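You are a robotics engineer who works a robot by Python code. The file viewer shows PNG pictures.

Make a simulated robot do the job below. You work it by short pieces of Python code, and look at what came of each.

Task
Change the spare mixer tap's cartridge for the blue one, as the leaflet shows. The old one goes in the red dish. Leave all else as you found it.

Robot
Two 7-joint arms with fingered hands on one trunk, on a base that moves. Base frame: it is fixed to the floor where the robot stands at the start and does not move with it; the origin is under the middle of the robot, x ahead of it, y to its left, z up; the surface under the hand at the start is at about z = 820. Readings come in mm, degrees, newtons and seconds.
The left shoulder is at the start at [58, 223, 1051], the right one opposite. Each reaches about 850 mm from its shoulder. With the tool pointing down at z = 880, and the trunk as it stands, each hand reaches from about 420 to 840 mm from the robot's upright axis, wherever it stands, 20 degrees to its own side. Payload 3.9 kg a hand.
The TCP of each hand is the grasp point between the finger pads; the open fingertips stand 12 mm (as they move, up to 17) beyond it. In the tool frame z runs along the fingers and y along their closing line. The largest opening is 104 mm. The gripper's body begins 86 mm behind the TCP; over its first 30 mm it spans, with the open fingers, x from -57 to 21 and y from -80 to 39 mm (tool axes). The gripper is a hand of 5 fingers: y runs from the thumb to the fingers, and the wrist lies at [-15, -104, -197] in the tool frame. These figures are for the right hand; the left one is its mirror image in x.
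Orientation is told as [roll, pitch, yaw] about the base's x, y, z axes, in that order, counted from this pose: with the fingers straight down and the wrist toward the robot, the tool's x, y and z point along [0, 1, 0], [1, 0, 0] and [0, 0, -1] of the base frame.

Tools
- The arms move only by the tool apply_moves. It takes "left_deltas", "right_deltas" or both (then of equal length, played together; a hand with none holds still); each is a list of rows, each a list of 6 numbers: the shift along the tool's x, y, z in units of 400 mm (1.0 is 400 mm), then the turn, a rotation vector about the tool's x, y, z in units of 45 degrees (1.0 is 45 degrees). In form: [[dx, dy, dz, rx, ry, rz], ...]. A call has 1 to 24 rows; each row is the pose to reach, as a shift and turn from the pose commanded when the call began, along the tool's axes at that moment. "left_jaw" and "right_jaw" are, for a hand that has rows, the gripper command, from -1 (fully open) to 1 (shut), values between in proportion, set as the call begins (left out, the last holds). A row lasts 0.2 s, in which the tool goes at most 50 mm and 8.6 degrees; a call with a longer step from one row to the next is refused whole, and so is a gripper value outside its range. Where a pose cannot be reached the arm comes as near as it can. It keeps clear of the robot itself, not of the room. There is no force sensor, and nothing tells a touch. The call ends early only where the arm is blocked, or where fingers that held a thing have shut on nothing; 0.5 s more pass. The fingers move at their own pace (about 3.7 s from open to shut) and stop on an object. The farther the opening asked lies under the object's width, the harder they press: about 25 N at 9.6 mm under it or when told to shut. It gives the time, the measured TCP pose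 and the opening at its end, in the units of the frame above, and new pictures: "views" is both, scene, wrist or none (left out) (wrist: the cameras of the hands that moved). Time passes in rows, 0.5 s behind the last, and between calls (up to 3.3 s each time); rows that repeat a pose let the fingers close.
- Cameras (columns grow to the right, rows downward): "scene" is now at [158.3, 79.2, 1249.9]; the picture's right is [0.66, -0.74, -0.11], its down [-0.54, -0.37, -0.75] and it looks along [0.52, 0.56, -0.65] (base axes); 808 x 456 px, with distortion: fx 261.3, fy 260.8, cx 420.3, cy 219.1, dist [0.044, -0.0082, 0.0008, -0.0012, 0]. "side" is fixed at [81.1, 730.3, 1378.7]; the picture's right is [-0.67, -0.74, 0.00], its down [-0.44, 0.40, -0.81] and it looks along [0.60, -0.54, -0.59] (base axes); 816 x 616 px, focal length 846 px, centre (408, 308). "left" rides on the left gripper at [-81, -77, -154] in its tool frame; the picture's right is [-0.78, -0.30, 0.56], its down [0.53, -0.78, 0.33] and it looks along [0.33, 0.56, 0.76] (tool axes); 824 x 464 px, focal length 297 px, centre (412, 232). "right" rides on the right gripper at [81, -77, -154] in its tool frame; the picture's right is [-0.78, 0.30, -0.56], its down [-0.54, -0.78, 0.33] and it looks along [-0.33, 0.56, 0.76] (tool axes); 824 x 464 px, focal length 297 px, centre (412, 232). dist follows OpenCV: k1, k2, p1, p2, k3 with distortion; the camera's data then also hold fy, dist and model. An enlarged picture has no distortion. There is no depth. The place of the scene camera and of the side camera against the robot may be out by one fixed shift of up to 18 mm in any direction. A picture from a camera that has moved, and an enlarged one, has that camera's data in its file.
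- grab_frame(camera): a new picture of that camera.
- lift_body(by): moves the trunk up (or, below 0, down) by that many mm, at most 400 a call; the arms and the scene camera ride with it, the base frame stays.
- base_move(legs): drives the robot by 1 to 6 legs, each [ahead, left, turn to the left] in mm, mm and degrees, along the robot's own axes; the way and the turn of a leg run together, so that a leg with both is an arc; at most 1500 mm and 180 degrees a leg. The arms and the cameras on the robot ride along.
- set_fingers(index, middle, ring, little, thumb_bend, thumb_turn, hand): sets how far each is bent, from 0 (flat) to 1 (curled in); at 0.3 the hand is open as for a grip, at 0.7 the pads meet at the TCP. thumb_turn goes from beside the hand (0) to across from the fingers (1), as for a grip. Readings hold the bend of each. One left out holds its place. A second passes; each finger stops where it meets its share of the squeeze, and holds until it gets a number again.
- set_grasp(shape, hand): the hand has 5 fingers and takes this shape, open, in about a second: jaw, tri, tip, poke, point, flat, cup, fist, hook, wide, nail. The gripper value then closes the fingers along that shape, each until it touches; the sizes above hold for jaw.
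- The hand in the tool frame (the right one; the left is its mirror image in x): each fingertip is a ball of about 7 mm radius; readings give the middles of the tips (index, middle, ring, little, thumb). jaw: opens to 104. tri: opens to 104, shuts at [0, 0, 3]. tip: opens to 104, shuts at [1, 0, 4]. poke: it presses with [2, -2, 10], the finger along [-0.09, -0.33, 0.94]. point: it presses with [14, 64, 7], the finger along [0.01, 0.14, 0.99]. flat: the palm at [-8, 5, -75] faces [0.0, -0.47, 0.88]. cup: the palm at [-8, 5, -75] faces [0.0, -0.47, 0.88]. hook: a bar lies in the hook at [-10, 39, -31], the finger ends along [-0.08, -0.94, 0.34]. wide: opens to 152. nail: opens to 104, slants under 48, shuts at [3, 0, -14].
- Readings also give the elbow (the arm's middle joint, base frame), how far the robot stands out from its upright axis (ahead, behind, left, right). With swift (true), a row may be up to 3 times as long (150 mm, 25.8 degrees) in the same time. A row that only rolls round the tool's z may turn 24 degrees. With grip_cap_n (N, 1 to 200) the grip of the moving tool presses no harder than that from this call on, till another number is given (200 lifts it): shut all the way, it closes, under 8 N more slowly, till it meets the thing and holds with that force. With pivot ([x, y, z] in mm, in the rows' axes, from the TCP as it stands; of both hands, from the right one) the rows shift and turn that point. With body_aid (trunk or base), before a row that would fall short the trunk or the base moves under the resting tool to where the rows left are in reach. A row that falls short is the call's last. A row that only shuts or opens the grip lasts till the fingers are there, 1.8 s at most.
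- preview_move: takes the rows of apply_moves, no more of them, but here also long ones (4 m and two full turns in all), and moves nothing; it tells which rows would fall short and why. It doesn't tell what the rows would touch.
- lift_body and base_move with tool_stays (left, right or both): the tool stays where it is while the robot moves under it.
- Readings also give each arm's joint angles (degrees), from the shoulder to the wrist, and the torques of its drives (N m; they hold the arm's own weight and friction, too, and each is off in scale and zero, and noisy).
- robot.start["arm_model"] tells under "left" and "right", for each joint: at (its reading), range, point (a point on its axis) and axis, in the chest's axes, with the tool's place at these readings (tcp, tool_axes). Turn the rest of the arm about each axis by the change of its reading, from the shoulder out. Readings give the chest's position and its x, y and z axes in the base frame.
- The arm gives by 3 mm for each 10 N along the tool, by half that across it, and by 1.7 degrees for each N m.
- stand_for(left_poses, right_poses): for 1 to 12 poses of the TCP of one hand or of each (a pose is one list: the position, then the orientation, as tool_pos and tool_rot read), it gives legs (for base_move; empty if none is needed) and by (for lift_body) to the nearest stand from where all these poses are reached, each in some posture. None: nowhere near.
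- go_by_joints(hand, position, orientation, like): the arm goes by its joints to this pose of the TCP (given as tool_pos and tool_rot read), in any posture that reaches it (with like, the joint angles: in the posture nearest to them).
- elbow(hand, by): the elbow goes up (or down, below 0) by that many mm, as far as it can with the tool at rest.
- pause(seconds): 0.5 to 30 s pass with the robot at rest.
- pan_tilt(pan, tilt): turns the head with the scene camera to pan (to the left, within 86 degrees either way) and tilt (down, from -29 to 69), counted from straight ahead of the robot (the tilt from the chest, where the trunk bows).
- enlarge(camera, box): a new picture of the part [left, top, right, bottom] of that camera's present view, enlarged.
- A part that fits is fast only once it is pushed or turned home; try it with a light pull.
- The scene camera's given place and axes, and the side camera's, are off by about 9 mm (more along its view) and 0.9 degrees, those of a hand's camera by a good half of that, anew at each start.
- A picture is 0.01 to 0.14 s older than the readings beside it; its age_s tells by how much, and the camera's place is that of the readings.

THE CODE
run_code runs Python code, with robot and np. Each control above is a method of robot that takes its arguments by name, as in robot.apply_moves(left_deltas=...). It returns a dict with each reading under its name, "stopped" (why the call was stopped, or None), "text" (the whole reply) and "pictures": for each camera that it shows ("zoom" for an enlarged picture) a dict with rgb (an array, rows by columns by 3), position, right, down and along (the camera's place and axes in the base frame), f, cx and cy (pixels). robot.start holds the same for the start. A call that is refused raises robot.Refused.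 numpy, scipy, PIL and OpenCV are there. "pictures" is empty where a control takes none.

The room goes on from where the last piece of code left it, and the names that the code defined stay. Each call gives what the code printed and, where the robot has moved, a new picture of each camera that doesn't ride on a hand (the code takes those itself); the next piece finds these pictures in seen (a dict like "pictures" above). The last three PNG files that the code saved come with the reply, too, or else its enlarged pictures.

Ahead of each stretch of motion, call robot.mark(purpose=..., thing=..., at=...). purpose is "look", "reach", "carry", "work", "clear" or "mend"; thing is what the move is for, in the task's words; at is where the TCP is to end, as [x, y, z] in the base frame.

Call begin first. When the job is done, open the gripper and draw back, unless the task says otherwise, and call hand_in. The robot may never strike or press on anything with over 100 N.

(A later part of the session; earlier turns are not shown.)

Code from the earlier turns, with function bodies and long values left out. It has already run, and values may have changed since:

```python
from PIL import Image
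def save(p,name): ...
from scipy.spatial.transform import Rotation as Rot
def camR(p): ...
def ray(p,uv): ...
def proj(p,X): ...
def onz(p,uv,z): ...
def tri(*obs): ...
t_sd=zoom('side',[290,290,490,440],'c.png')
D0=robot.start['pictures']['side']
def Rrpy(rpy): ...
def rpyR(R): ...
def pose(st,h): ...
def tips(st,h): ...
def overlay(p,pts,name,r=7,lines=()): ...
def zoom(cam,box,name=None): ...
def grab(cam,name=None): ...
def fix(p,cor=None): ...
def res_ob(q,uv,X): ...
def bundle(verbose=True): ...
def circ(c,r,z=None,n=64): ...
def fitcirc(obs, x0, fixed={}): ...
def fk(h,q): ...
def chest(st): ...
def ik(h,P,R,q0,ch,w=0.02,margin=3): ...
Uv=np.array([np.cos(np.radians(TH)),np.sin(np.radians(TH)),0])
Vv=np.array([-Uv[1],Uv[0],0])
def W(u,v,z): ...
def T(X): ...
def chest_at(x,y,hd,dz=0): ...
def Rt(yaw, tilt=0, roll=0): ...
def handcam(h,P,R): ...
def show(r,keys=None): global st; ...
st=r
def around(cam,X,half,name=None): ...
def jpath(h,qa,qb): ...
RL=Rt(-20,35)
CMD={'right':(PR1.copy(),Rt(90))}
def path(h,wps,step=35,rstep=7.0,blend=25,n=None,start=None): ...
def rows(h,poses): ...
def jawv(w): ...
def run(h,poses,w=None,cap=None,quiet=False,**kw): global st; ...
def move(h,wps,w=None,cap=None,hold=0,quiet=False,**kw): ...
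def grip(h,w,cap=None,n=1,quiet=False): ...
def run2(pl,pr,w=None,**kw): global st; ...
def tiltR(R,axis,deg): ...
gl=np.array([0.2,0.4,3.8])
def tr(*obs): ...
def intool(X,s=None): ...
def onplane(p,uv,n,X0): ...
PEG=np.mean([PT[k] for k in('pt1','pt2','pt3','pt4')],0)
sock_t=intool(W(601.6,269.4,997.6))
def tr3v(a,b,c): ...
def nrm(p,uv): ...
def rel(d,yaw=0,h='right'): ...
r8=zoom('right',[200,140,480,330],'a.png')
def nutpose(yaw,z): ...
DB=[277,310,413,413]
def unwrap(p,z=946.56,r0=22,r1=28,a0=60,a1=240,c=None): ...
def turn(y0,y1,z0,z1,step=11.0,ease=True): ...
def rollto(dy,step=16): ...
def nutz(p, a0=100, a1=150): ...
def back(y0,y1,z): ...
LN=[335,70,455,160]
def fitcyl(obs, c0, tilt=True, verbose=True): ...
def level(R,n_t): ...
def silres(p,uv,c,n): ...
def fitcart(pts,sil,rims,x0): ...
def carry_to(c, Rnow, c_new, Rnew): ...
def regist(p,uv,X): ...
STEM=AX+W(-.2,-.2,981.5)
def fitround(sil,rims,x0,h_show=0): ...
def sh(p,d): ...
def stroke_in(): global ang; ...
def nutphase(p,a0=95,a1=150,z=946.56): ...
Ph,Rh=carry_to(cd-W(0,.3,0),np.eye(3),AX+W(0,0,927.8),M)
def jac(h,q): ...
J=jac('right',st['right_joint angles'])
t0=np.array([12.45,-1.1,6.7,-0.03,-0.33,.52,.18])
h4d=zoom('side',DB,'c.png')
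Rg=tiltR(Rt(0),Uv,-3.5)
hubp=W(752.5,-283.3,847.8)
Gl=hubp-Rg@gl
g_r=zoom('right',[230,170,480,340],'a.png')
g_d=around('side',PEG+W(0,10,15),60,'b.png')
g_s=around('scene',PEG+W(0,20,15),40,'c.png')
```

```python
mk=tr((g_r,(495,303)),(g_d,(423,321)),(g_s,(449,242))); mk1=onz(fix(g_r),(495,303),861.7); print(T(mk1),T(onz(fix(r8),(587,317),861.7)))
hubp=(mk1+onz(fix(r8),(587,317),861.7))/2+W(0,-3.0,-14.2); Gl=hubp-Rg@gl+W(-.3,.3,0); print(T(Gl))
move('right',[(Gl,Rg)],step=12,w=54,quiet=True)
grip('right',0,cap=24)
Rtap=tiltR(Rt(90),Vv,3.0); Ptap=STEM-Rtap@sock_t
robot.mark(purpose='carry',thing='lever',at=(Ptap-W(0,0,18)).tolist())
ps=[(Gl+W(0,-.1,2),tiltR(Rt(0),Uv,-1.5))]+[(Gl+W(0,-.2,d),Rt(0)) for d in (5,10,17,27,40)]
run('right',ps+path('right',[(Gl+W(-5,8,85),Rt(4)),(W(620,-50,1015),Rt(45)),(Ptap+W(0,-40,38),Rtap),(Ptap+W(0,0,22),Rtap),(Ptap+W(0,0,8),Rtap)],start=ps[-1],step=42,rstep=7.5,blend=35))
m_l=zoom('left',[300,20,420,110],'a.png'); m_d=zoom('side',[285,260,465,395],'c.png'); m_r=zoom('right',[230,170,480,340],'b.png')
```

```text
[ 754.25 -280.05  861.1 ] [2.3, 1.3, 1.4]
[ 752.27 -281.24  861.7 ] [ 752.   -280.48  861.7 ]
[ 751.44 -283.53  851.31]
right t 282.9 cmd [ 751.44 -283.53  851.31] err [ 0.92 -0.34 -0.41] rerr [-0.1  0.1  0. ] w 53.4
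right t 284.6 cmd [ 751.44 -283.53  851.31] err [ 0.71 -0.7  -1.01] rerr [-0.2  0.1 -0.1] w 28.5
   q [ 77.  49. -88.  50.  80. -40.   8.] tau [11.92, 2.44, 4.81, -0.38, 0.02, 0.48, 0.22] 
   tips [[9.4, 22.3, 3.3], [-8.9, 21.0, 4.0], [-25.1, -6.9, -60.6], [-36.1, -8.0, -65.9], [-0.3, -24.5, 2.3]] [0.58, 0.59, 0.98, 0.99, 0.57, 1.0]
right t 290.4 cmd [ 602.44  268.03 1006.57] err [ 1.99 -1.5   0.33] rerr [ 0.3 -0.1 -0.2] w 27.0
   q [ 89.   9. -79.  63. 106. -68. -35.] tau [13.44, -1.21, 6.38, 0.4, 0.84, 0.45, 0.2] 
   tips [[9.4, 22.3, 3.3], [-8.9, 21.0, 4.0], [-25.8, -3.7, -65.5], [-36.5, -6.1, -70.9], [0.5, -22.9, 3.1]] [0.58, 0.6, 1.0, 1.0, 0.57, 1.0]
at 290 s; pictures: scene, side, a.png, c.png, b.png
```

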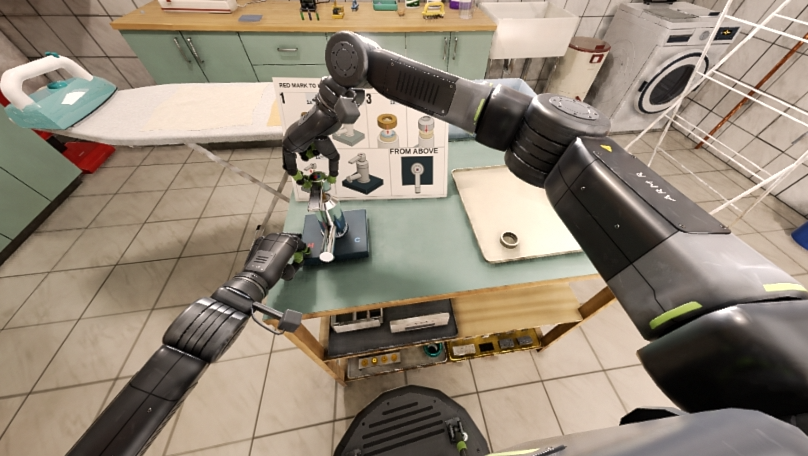

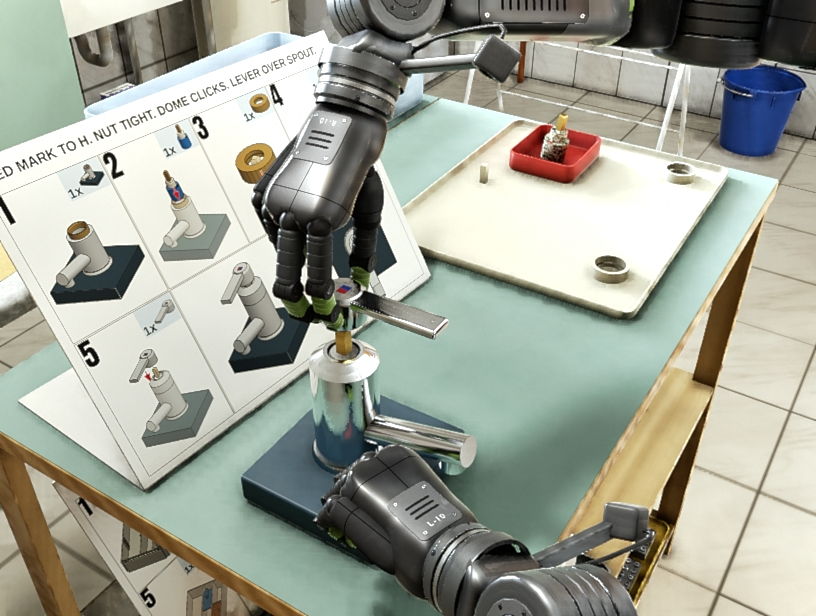

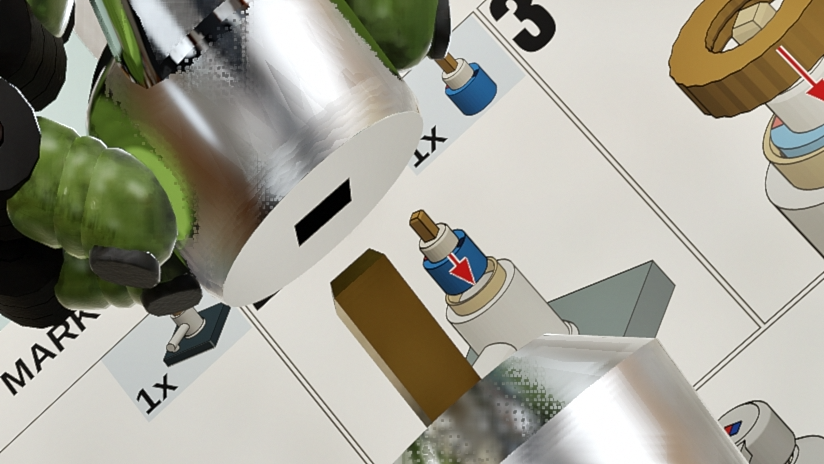

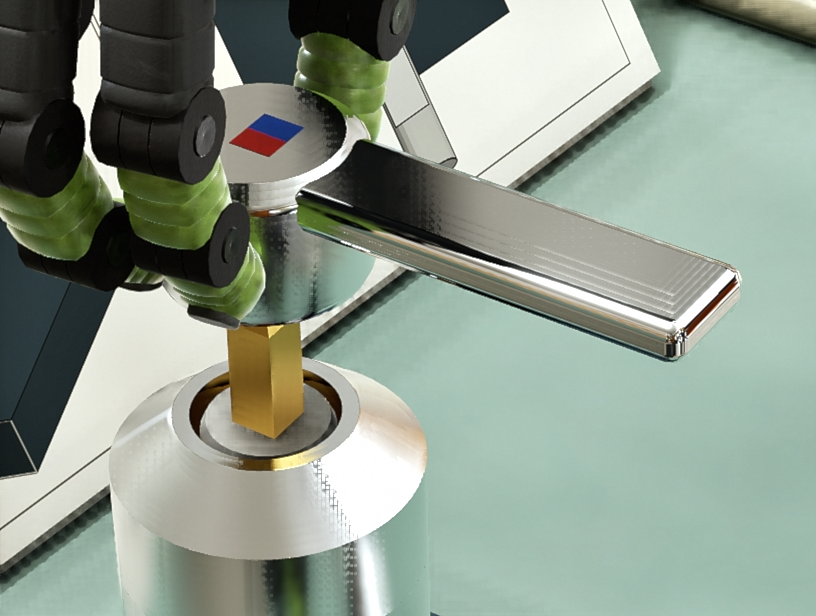

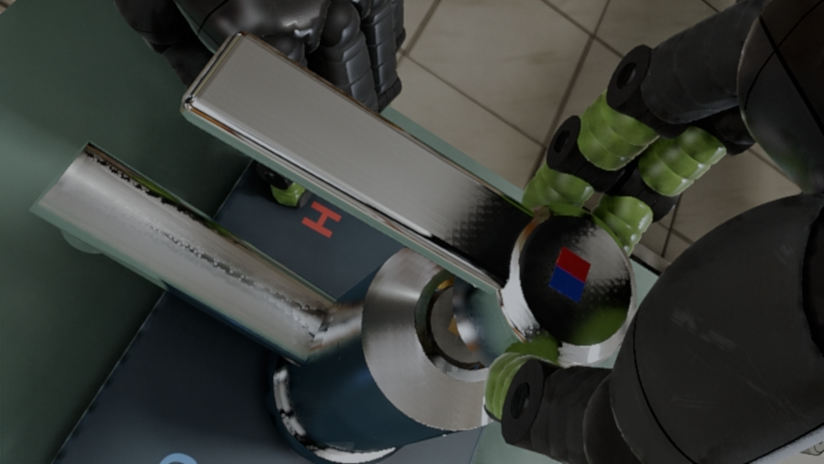

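```python
stem_now=onz(fix(h4d),(396,104),981.5); print(T(stem_now),[T(onz(fix(h4d),uv,958)) for uv in [(355,254),(412,277),(450,241)]])
mk=tr((m_d,(267,135)),(m_r,(570,275)))
tR=tr((m_d,(736,269)),(m_r,(188,101))); tL=tr((m_d,(675,332)),(m_r,(242,34))); rR=tr((m_d,(361,139)),(m_r,(499,284)))
m_l2=regist(m_l,(353,265),stem_now)
print('socket',T(onz(fix(m_l2),(323,212),mk[2]-27.3)),T(onplane(m_l2,(323,212),Uv,mk+2*Uv)))
ch_,nh=fitround([],[(m_l2,[(222,295),(240,250),(290,185),(345,137),(400,111),(423,125),(405,170),(350,235),(290,285),(240,306)],0,18.2),(m_d,[(260,327),(310,319),(350,298),(375,262)],0,18.4),(m_d,[(240,182),(290,178),(330,160),(346,130),(320,95),(265,83)],27.2,15.1),(m_r,[(520,275),(535,230),(575,216),(620,250),(630,295),(590,345),(540,325)],27.2,15.1)],mk+W(2,0,-27))
```

```text
[601.47 268.83 981.5 ] [array([605.96, 273.7 , 958.  ]), array([596.74, 273.72, 958.  ]), array([596.81, 264.84, 958.  ])]
[ 600.13  267.24 1017.11] [0.3, 0.3]
[ 515.83  258.43 1016.3 ] [0.5, 0.5]
[ 516.25  277.15 1015.78] [0.6, 0.6]
[ 586.79  258.08 1015.29] [0.4, 0.4]
shift [ 0.05  0.22 -0.07]
socket [606.65 266.81 989.81] [602.13 267.53 988.8 ]
c [602.21 267.21 989.05] lean u,v [1.45 0.44] at h [602.21 267.21 989.05] res [ 0.1  0.3  0.   0.1  0.7  0.1 -0.4 -0.4 -0.4 -0.  -0.6 -0.4 -0.2  0.7 -0.6 -0.   0.5  0.6  0.4  0.2 -0.5 -0.3  0.3  0.3 -0.2 -0.9 -0.5]
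at 290 s; pictures: none, as the robot has not moved
```

```python
sock_t2=intool(W(602.1,267.4,989.2))
Pq,Rq=carry_to(W(602.1,267.4,989.2),np.eye(3),W(601.7,268.5,981.5),Rot.from_rotvec(Vv*np.radians(-1)).as_matrix())
run('right',[(Pq+W(0,0,d),Rq) for d in (6,3.5,2)])
m_l=zoom('left',[300,20,420,110],'a.png'); m_d=zoom('side',[285,260,465,395],'c.png'); m_r=zoom('right',[230,170,480,340],'b.png')
P,R=pose(st,'right'); print(T(P+R@sock_t2))
```

```text
right t 291.5 cmd [ 601.74  269.13 1000.88] err [ 0.42 -0.77  1.62] rerr [ 0.   0.1 -0. ] w 27.8
   q [ 88.   9. -80.  64. 105. -67. -35.] tau [13.27, -0.21, 6.45, 0.49, 0.74, 0.55, 0.24] 
   tips [[8.2, 20.8, 3.9], [-8.9, 21.0, 4.0], [-25.8, -3.7, -65.5], [-36.5, -6.1, -70.9], [-0.5, -23.8, 3.3]] [0.59, 0.6, 1.0, 1.0, 0.57, 1.0]
[600.07 269.12 984.76]
at 291 s; pictures: scene, side, a.png, c.png, b.png
```

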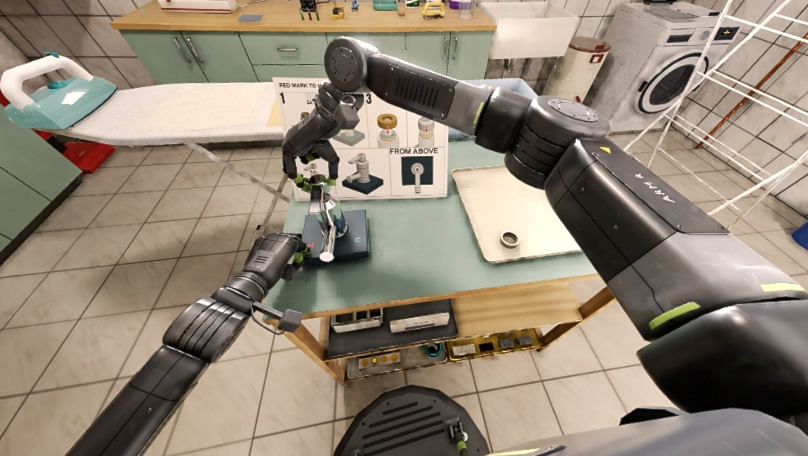

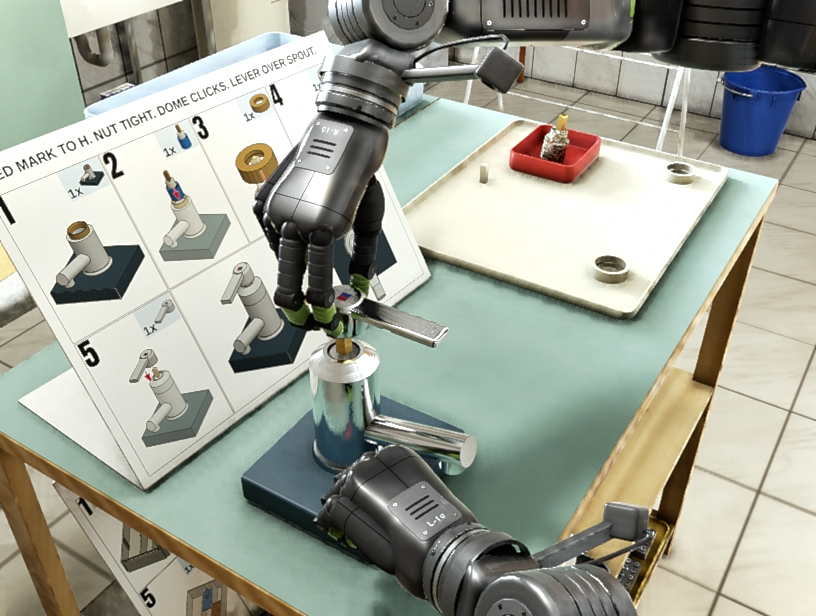

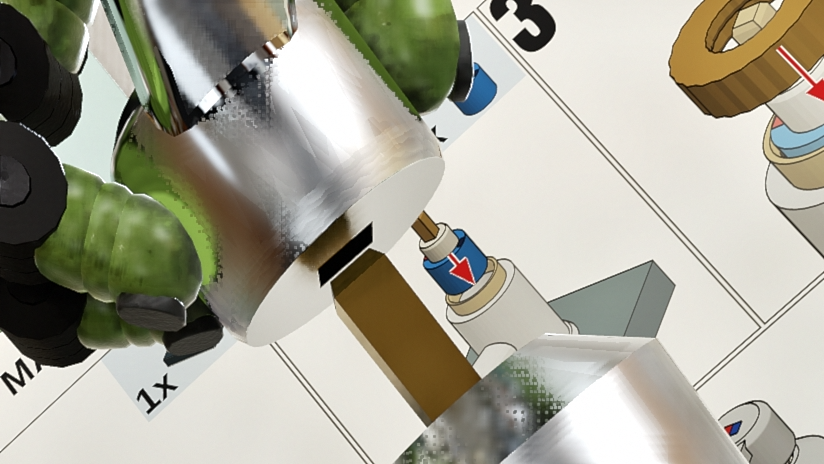

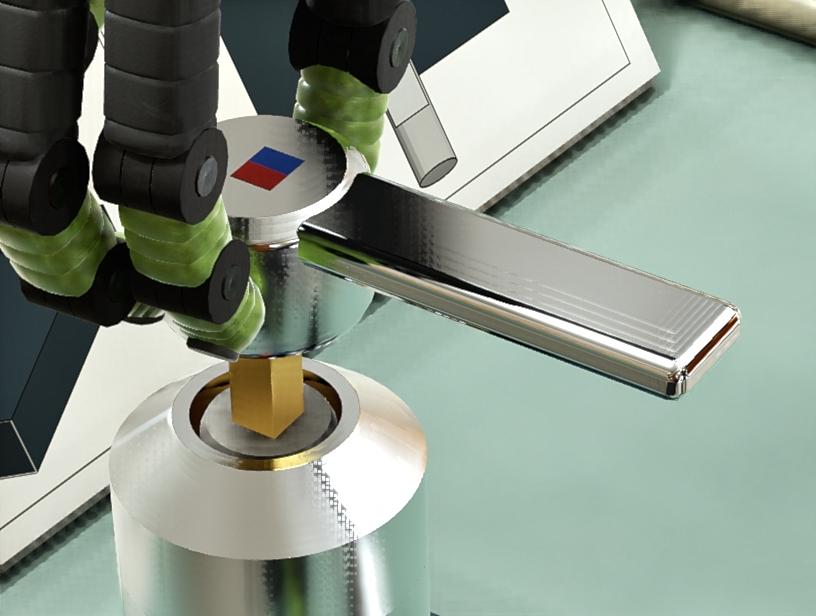

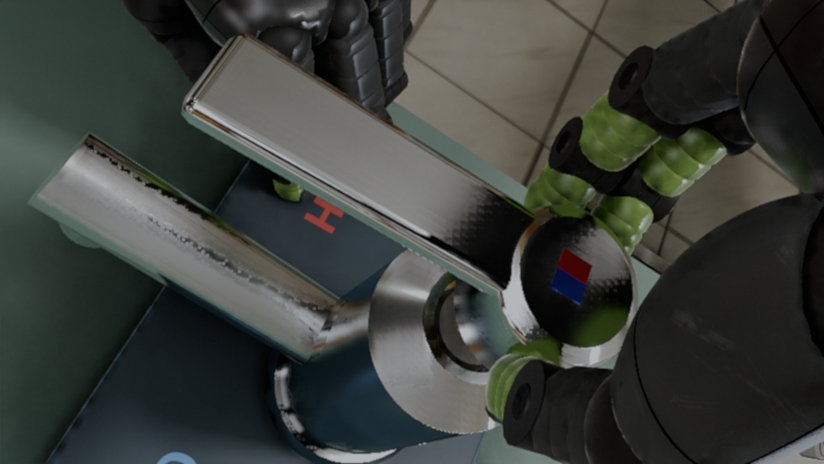

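```python
m_l2=regist(m_l,(353,265),stem_now); mk=tr((m_d,(268,168)),(m_r,(571,277))); print(T(onplane(m_l2,(346,254),Uv,mk+2*Uv)))
robot.mark(purpose='work',thing='lever',at=(Pq-W(0,0,18)).tolist())
run('right',[(Pq+W(.2,0,d),Rq) for d in (0.5,-1.5,-3.5,-6,-9)])
ez=pose(st,'right')[0][2]-CMD['right'][0][2]
if ez<2.5:
    run('right',[(Pq+W(.2,0,d),Rq) for d in (-12,-15,-17.5,-19.5,-21.5,-23.5)])
m_l=zoom('left',[310,40,440,140],'a.png'); m_d=zoom('side',[290,290,490,440],'c.png')
Image.fromarray(((m_d['rgb'].astype(float)+t_sd['rgb'])/2).astype('uint8')).save('b.png')
```

```text
shift [ 0.05  0.12 -0.17]
[ 599.63  267.51 1010.45] [0.1, 0.1]
[601.63 268.64 983.09]
right t 292.8 cmd [601.94 269.13 989.88] err [1.48 0.63 0.92] rerr [ 0.   0.1 -0. ] w 27.8
   q [ 87.   9. -80.  64. 104. -67. -36.] tau [13.22, -1.11, 6.11, 0.01, 0.53, 0.41, 0.16] 
   tips [[8.8, 22.1, 3.7], [-8.9, 21.0, 4.0], [-25.8, -3.7, -65.5], [-36.5, -6.1, -70.9], [-0.5, -23.8, 3.3]] [0.59, 0.6, 1.0, 1.0, 0.57, 1.0]
right t 294.2 cmd [601.94 269.13 975.38] err [-1.14 -0.78  4.12] rerr [ 0.2 -0.1 -0. ] w 27.4
   q [ 87.   9. -81.  64. 105. -65. -36.] tau [9.84, -1.18, 3.44, -0.13, -0.36, 0.08, 0.08] 
   tips [[8.7, 21.3, 3.9], [-9.1, 20.3, 2.3], [-25.8, -3.7, -65.5], [-36.5, -6.1, -70.9], [-0.5, -23.8, 3.3]] [0.59, 0.6, 1.0, 1.0, 0.57, 1.0]
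at 294 s; pictures: scene, side, a.png, c.png, b.png
```

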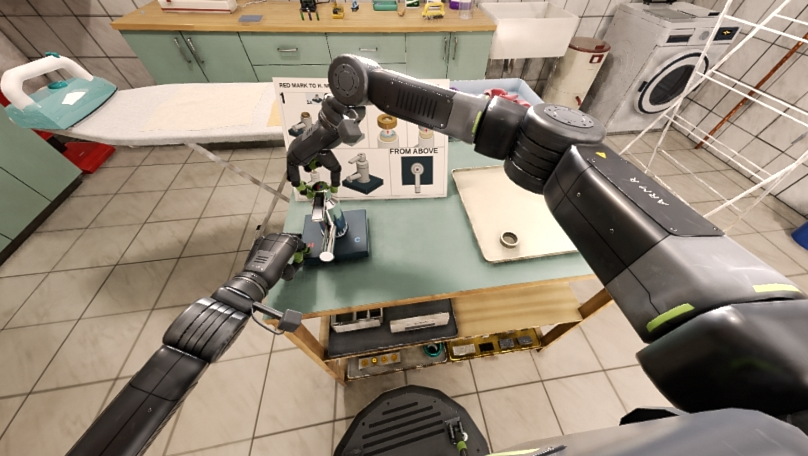

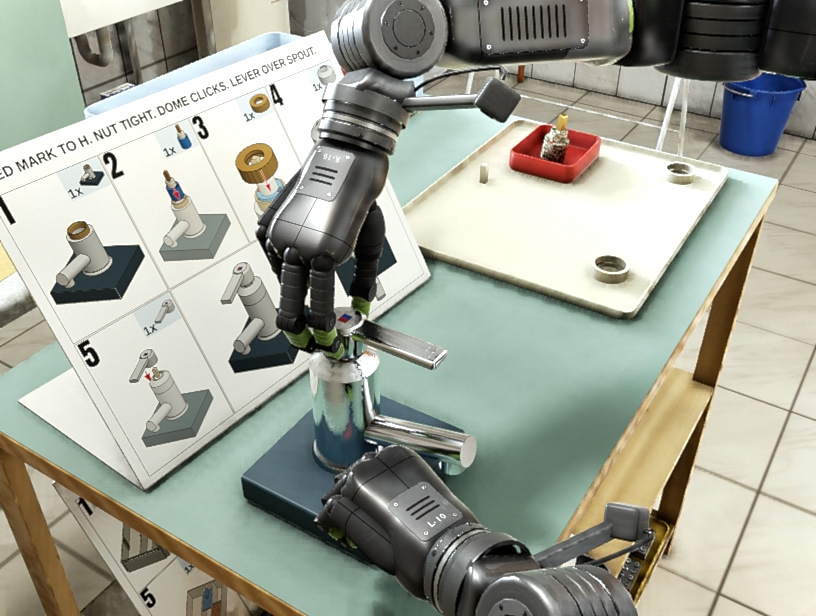

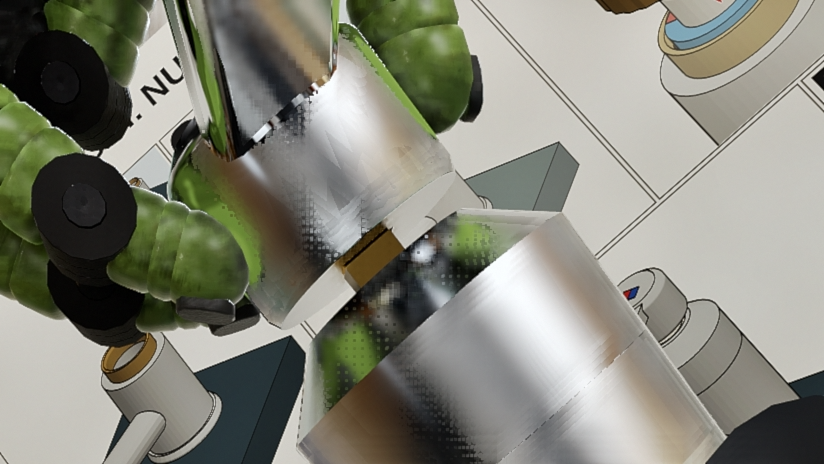

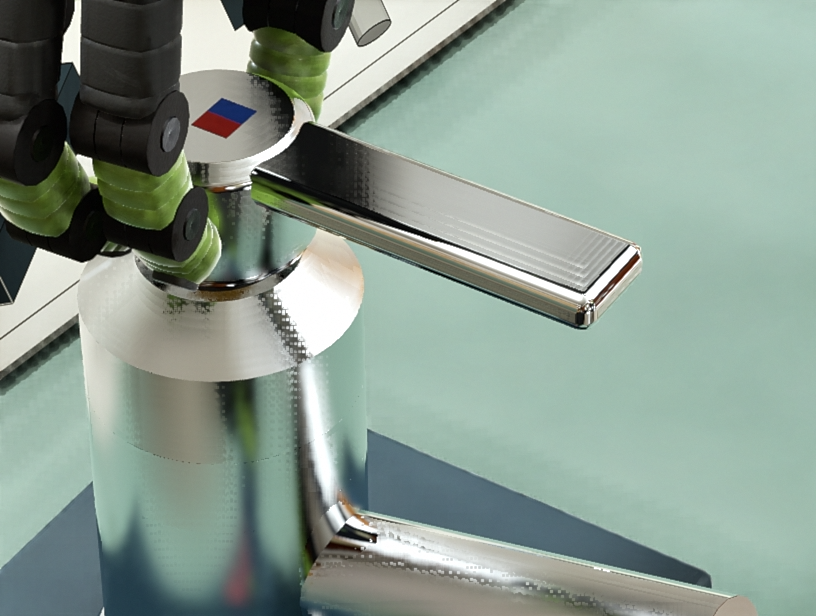

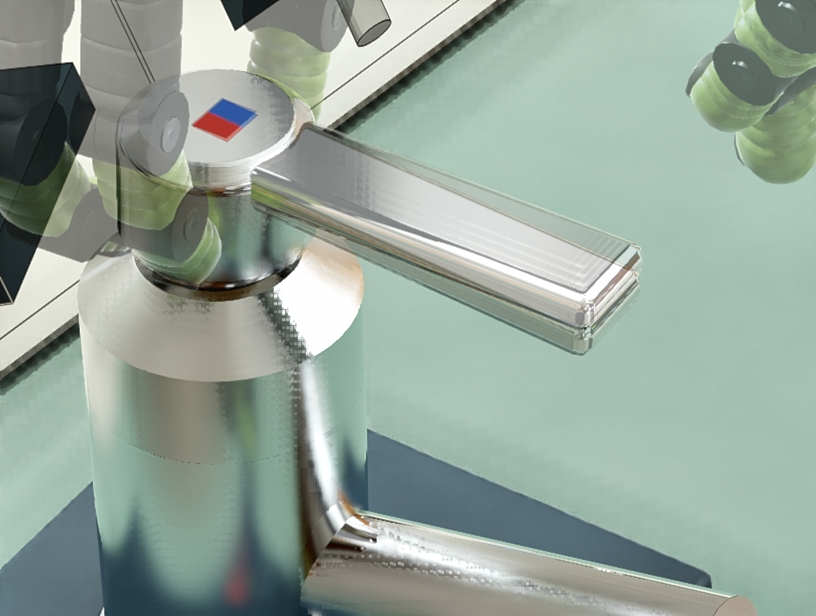

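```python
run('right',[(Pq+W(.6,0,d),Rq) for d in (-25.5,-27.5,-29)])
pa=zoom('left',[310,40,440,140],'a.png')
run('right',[(Pq+W(.6,0,d),Rq) for d in (-25,-21.5,-19.5,-18)])
pb=zoom('left',[310,40,440,140],'b.png'); m_d=zoom('side',[290,290,490,440],'c.png')
```

```text
right t 294.9 cmd [602.34 269.13 969.88] err [-1.57 -0.56  9.12] rerr [ 0.3 -0.2 -0. ] w 27.9
   q [ 87.   9. -81.  64. 105. -65. -36.] tau [7.39, -1.58, 1.21, -0.45, -0.94, -0.17, 0.02] 
   tips [[8.7, 21.3, 3.9], [-9.1, 20.3, 2.3], [-25.8, -3.7, -65.5], [-36.5, -6.1, -70.9], [-0.5, -23.8, 3.3]] [0.59, 0.61, 1.0, 1.0, 0.57, 1.0]
right t 296.0 cmd [602.34 269.13 980.88] err [ 0.3  -0.92  1.02] rerr [-0.1  0.2 -0. ] w 27.3
   q [ 87.   9. -81.  64. 104. -66. -36.] tau [13.86, 0.12, 6.21, 0.4, 0.59, 0.37, 0.22] 
   tips [[8.7, 21.3, 3.9], [-9.5, 21.2, 3.0], [-25.8, -3.7, -65.5], [-36.5, -6.1, -70.9], [-0.6, -24.1, 3.3]] [0.59, 0.6, 1.0, 1.0, 0.58, 1.0]
at 296 s; pictures: scene, side, a.png, b.png, c.png
```

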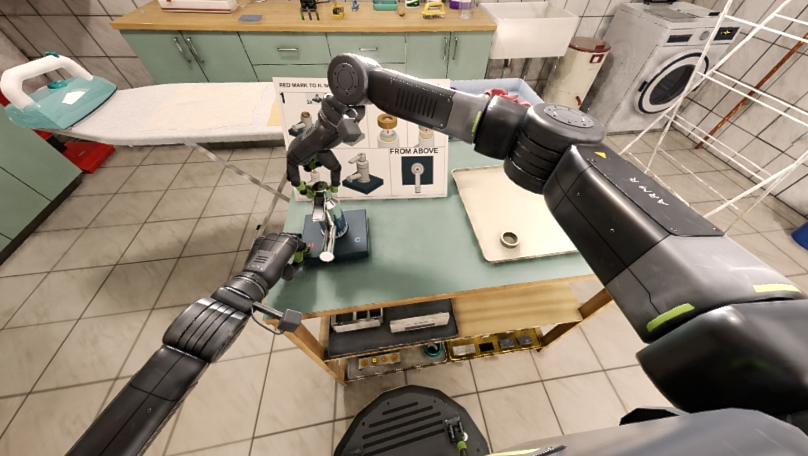

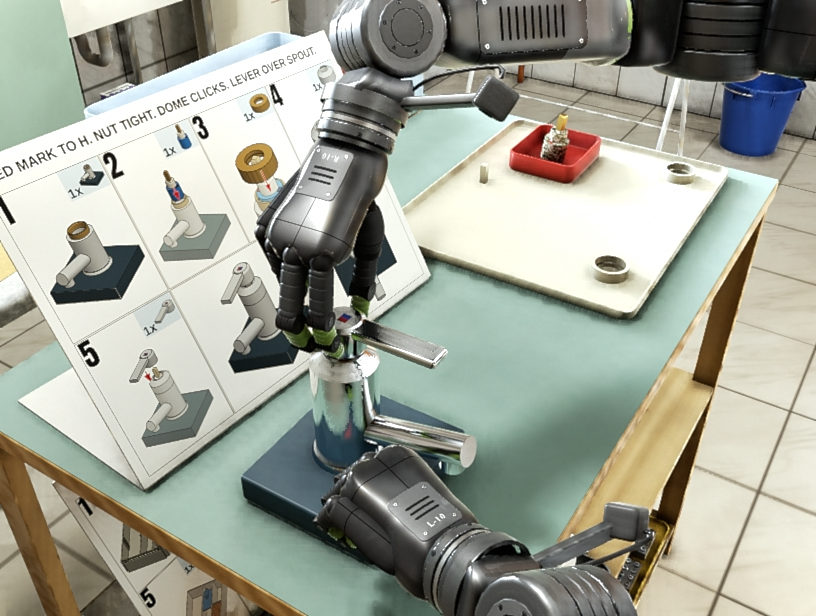

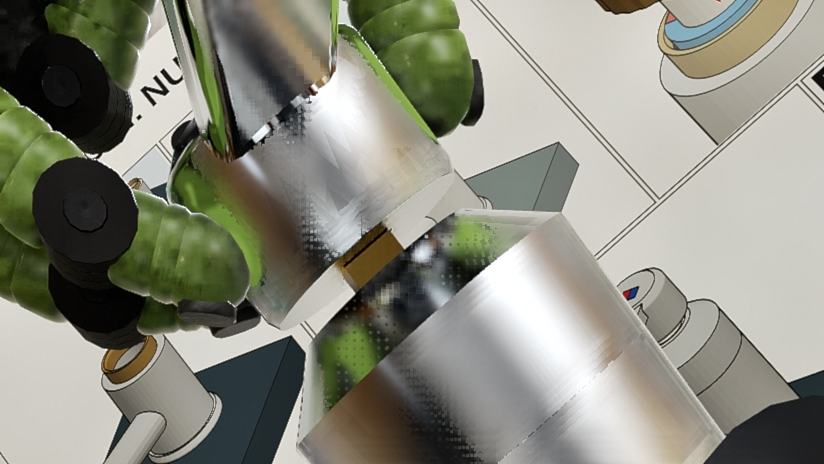

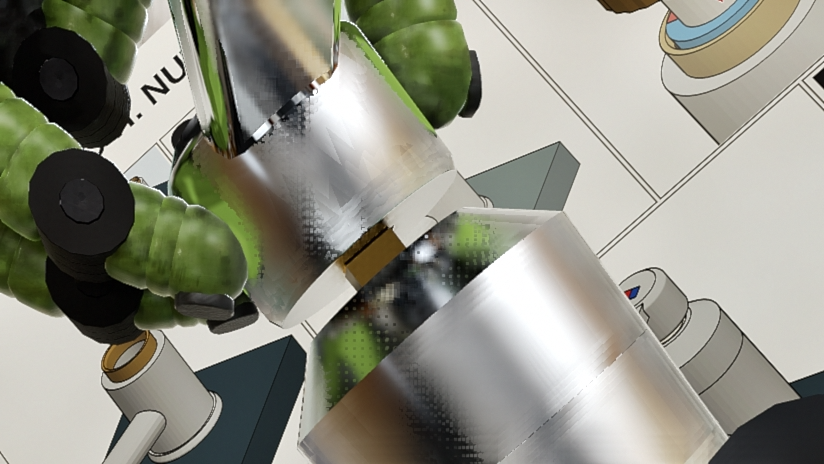

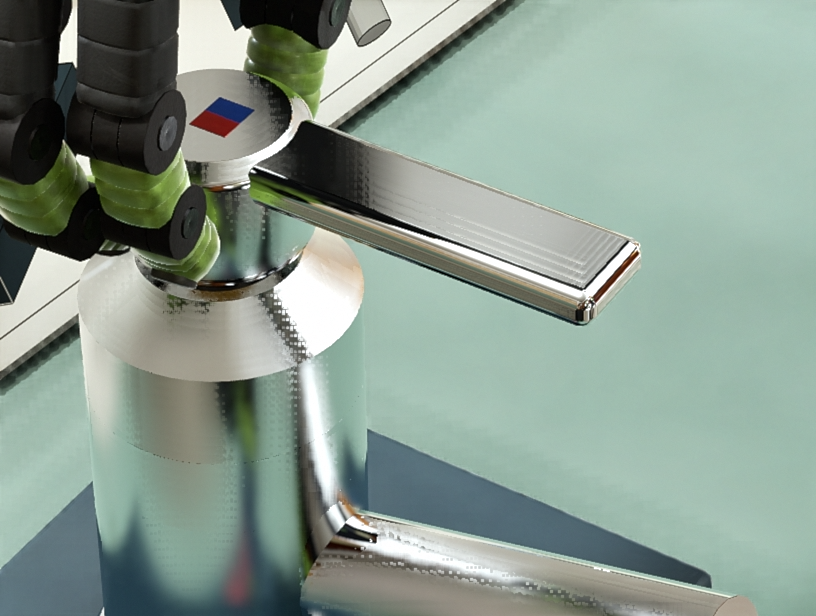

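```python
run('right',[(Pq+W(.6,0,d),Rq) for d in (-17,-16)])
pc=zoom('left',[310,40,440,140],'b.png'); m_d=zoom('side',[290,290,490,440],'c.png')
J=jac('right',st['right_joint angles']); t0=np.array([13.3,-.8,6.3,.3,.7,.47,.2])
for t in ([7.39,-1.58,1.21,-0.45,-0.94,-0.17,0.02],st['right_joint torques']): print(np.linalg.lstsq(J[:3].T,np.array(t)-t0,rcond=None)[0])
```

```text
right t 296.5 cmd [602.34 269.13 982.88] err [0.83 0.49 0.22] rerr [ 0.   0.2 -0. ] w 27.3
   q [ 87.   9. -81.  64. 105. -66. -36.] tau [14.17, -0.37, 6.57, 0.31, 0.62, 0.42, 0.2] 
   tips [[8.7, 21.3, 3.9], [-9.5, 21.2, 3.0], [-25.8, -3.7, -65.5], [-36.5, -6.1, -70.9], [-0.6, -24.1, 3.3]] [0.59, 0.6, 1.0, 1.0, 0.58, 1.0]
[  1.81   2.75 -13.47]
[-0.09 -1.06  1.55]
at 297 s; pictures: scene, side, b.png, c.png
```

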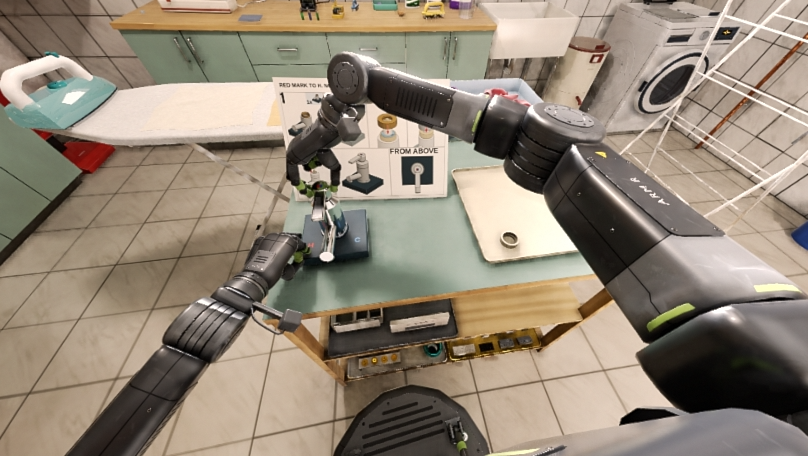

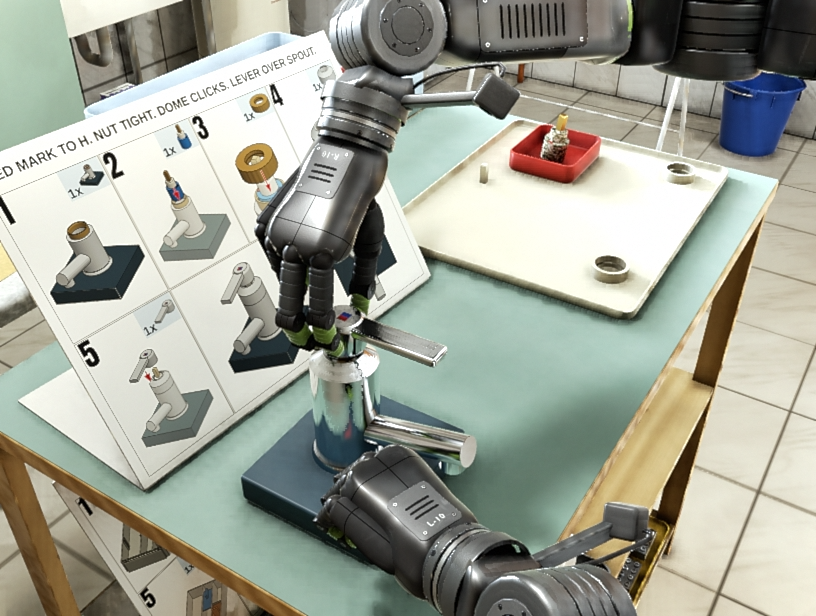

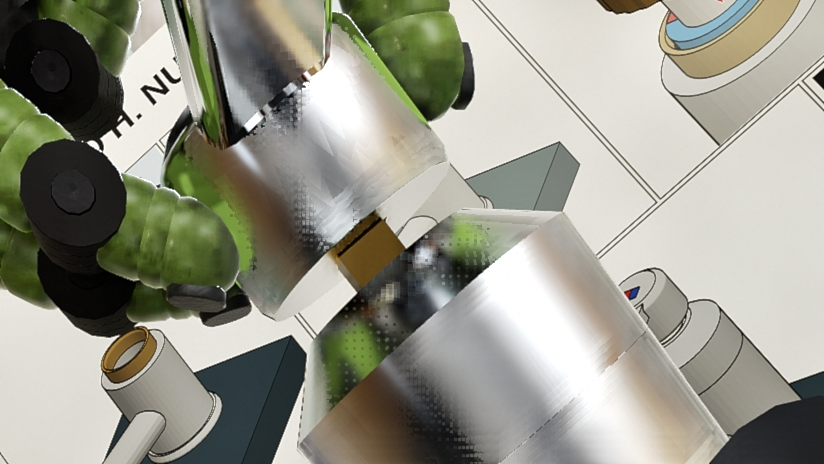

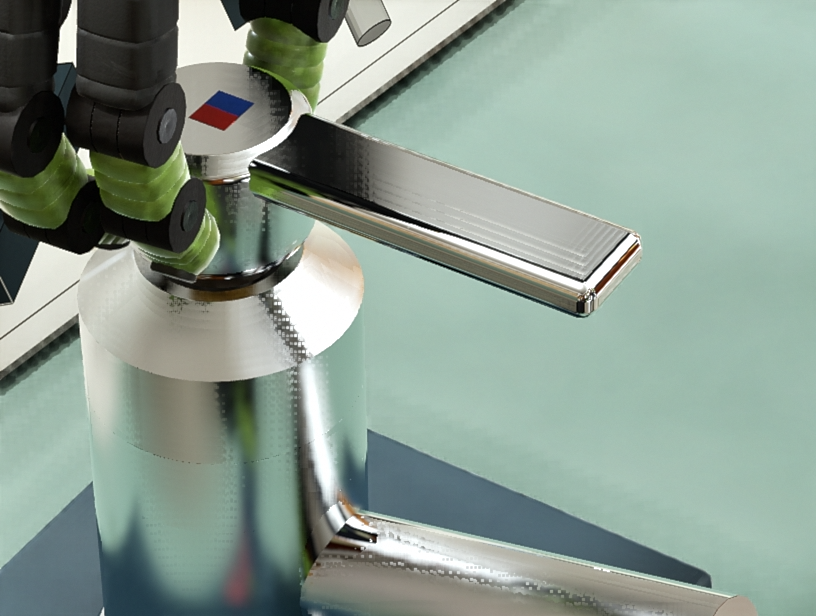

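```python
run('right',[(Pq+W(.6,0,d),Rq) for d in (-18,-21,-25,-29,-32,-27,-21)])
robot.mark(purpose='clear',thing='lever',at=W(500,20,1090).tolist())
grip('right',70)
pd_=zoom('left',[310,40,440,140],'a.png'); m_d=zoom('side',[290,290,490,440],'c.png')
Image.fromarray(((m_d['rgb'].astype(float)+t_sd['rgb'])/2).astype('uint8')).save('b.png')
```

```text
right t 298.2 cmd [602.34 269.13 977.88] err [-0.01 -0.93  3.02] rerr [ 0.1  0.  -0. ] w 28.0
   q [ 87.   9. -80.  64. 104. -66. -36.] tau [12.63, 0.56, 5.44, 0.26, 0.21, -0.09, 0.21] 
   tips [[8.7, 21.3, 3.9], [-8.8, 19.5, 3.6], [-25.8, -3.7, -65.5], [-36.5, -6.1, -70.9], [-0.6, -24.1, 3.3]] [0.59, 0.6, 1.0, 1.0, 0.58, 1.0]
right t 299.9 cmd [602.34 269.13 977.88] err [-0.26 -1.06  0.52] rerr [0.  0.  0.1] w 70.9
   q [ 86.   9. -80.  64. 104. -66. -36.] tau [13.39, -1.53, 6.02, 0.33, 0.69, 0.44, 0.2] 
   tips [[9.1, 41.5, 4.3], [-8.1, 42.5, 3.9], [-25.3, -5.9, -55.7], [-35.6, -8.0, -62.9], [0.0, -43.1, 2.7]] [0.43, 0.43, 0.95, 0.97, 0.43, 0.99]
at 300 s; pictures: scene, side, a.png, c.png, b.png
```

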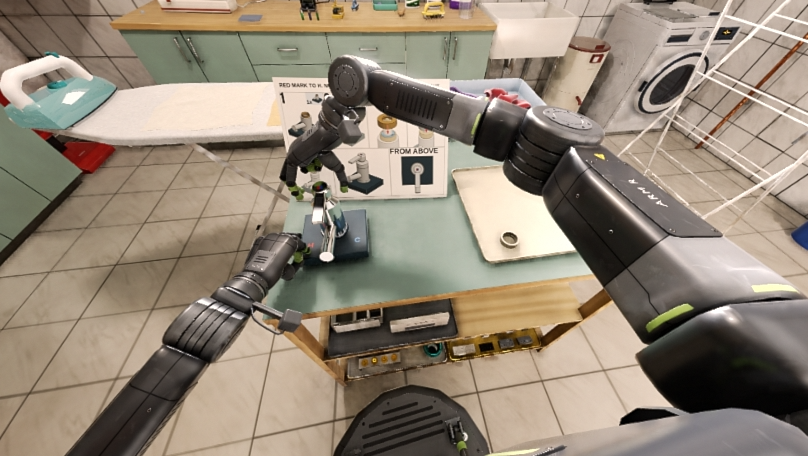

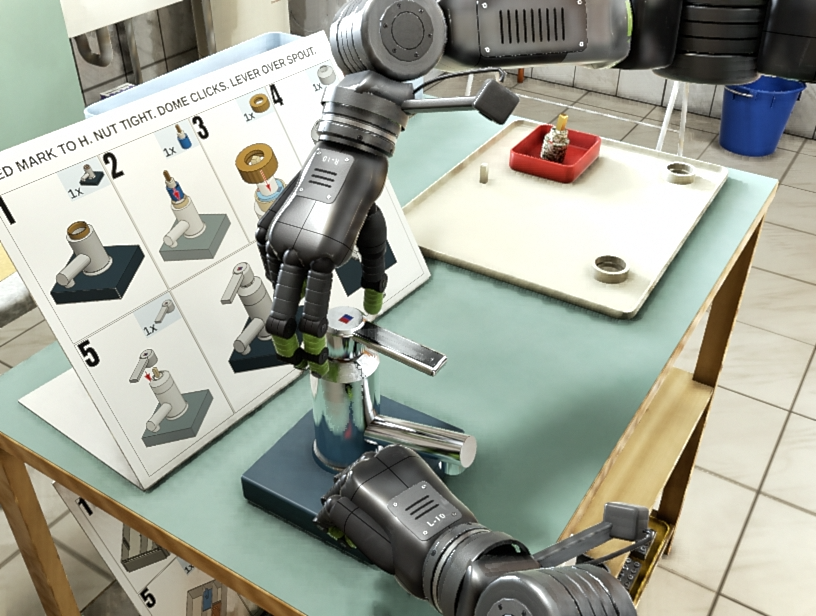

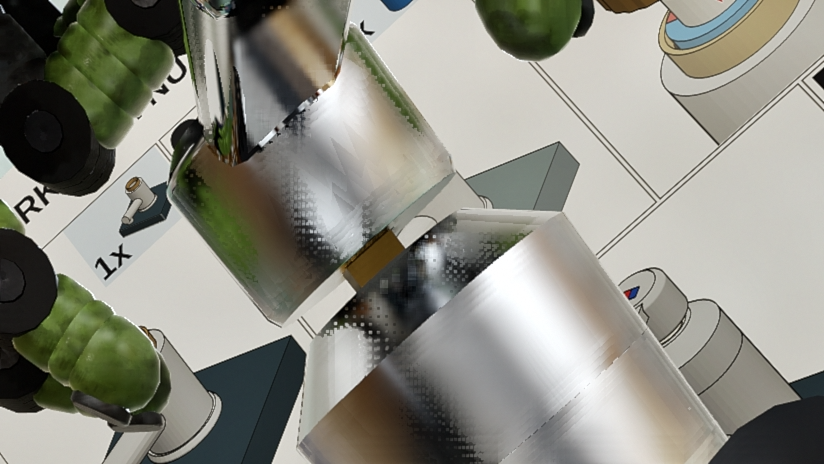

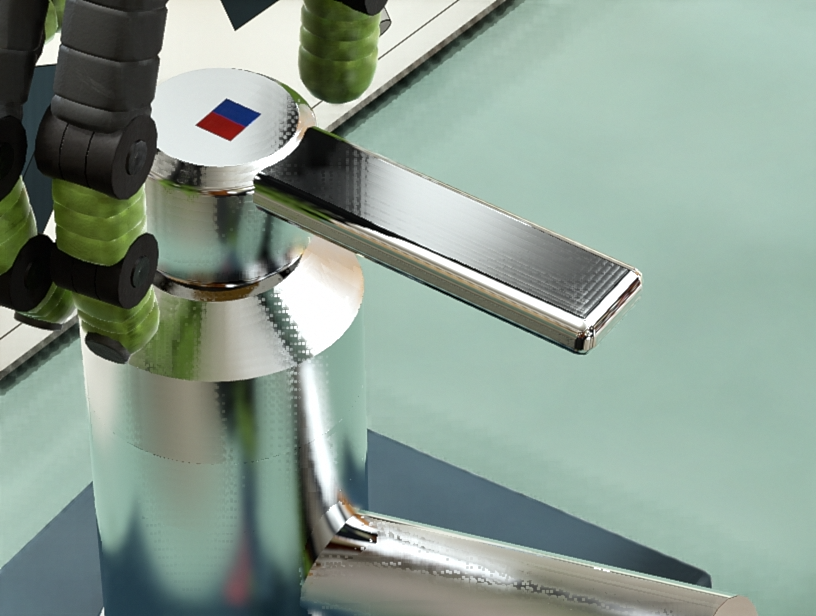

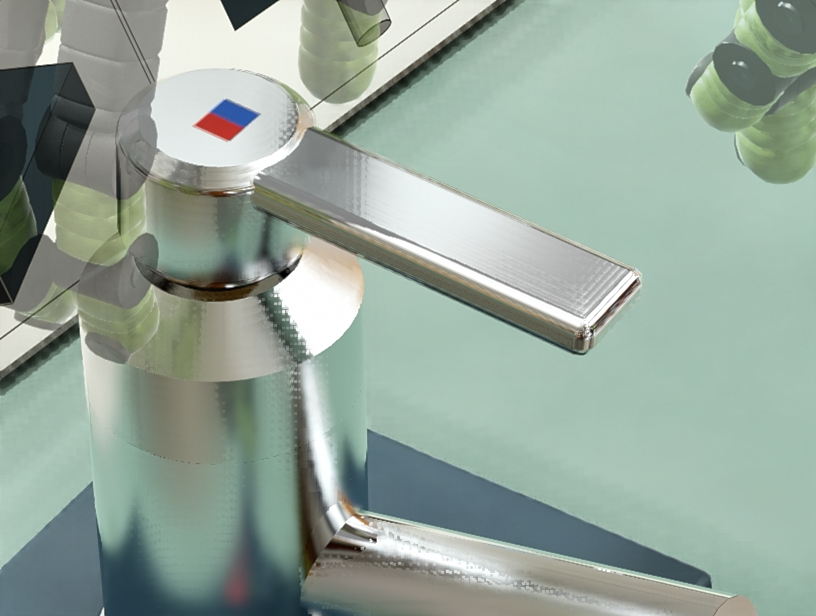

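```python
robot.mark(purpose='clear',thing='mixer tap',at=W(510,20,1090).tolist())
pr=path('right',[rel((0,0,70)),(W(510,20,1090),Rt(55))],n=13,blend=30)
pl=path('left',[rel((-4,8,40),h='left'),(W(490,450,960),RL)],n=13,blend=20)
print(robot.preview_move(left_deltas=rows('left',pl),right_deltas=rows('right',pr))['text'])
run2(pl,pr,w=104)
e1=zoom('side',[220,280,520,580],'a.png'); E=grab('side')
Image.fromarray(((E['rgb'].astype(float)+D0['rgb'])/2).astype('uint8')).save('b.png'); around('scene',W(570,269,920),80,'c.png')
```

```text
every row is in reach
left fingertips at the last pose, as now bent (base frame): [[346.0, 569.0, 958.0], [311.0, 582.0, 996.0], [305.0, 598.0, 1001.0], [300.0, 611.0, 1006.0], [315.0, 567.0, 992.0]]
right fingertips at the last pose, as now bent (base frame): [[488.0, 208.0, 1086.0], [504.0, 202.0, 1086.0], [505.0, 150.0, 1146.0], [515.0, 146.0, 1153.0], [469.0, 123.0, 1087.0]]
t 303.6 stopped None
left T [488.88 449.46 959.8 ] rot [-0.1, -35.1, -3.2] w 0.0 q [-22.  69.   8. 133.  28. -23.  38.] tau [4.25, 8.02, 5.18, 3.35, -0.29, 1.08, 0.04]
   tips [[-2.7, -2.7, 1.8], [9.0, -4.3, -47.3], [25.2, -6.5, -55.6], [36.9, -8.7, -61.6], [-6.8, -4.0, -40.3]] bend [0.71, 0.93, 0.95, 0.96, 1.0, 1.0]
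right T [ 510.33   18.06 1090.5 ] rot [0.0, -0.2, 71.8] w 98.9 q [100.  60. -78. 117.  97. -68.   8.] tau [8.22, -2.48, 6.03, -1.79, -0.09, 0.58, 0.19]
   tips [[8.5, 57.8, 3.4], [-7.9, 58.4, 4.0], [-24.5, -6.7, -55.1], [-35.2, -7.9, -61.8], [0.1, -59.5, 0.9]] bend [0.3, 0.3, 0.95, 0.96, 0.33, 0.98]
at 304 s; pictures: scene, side, a.png, b.png, c.png
```

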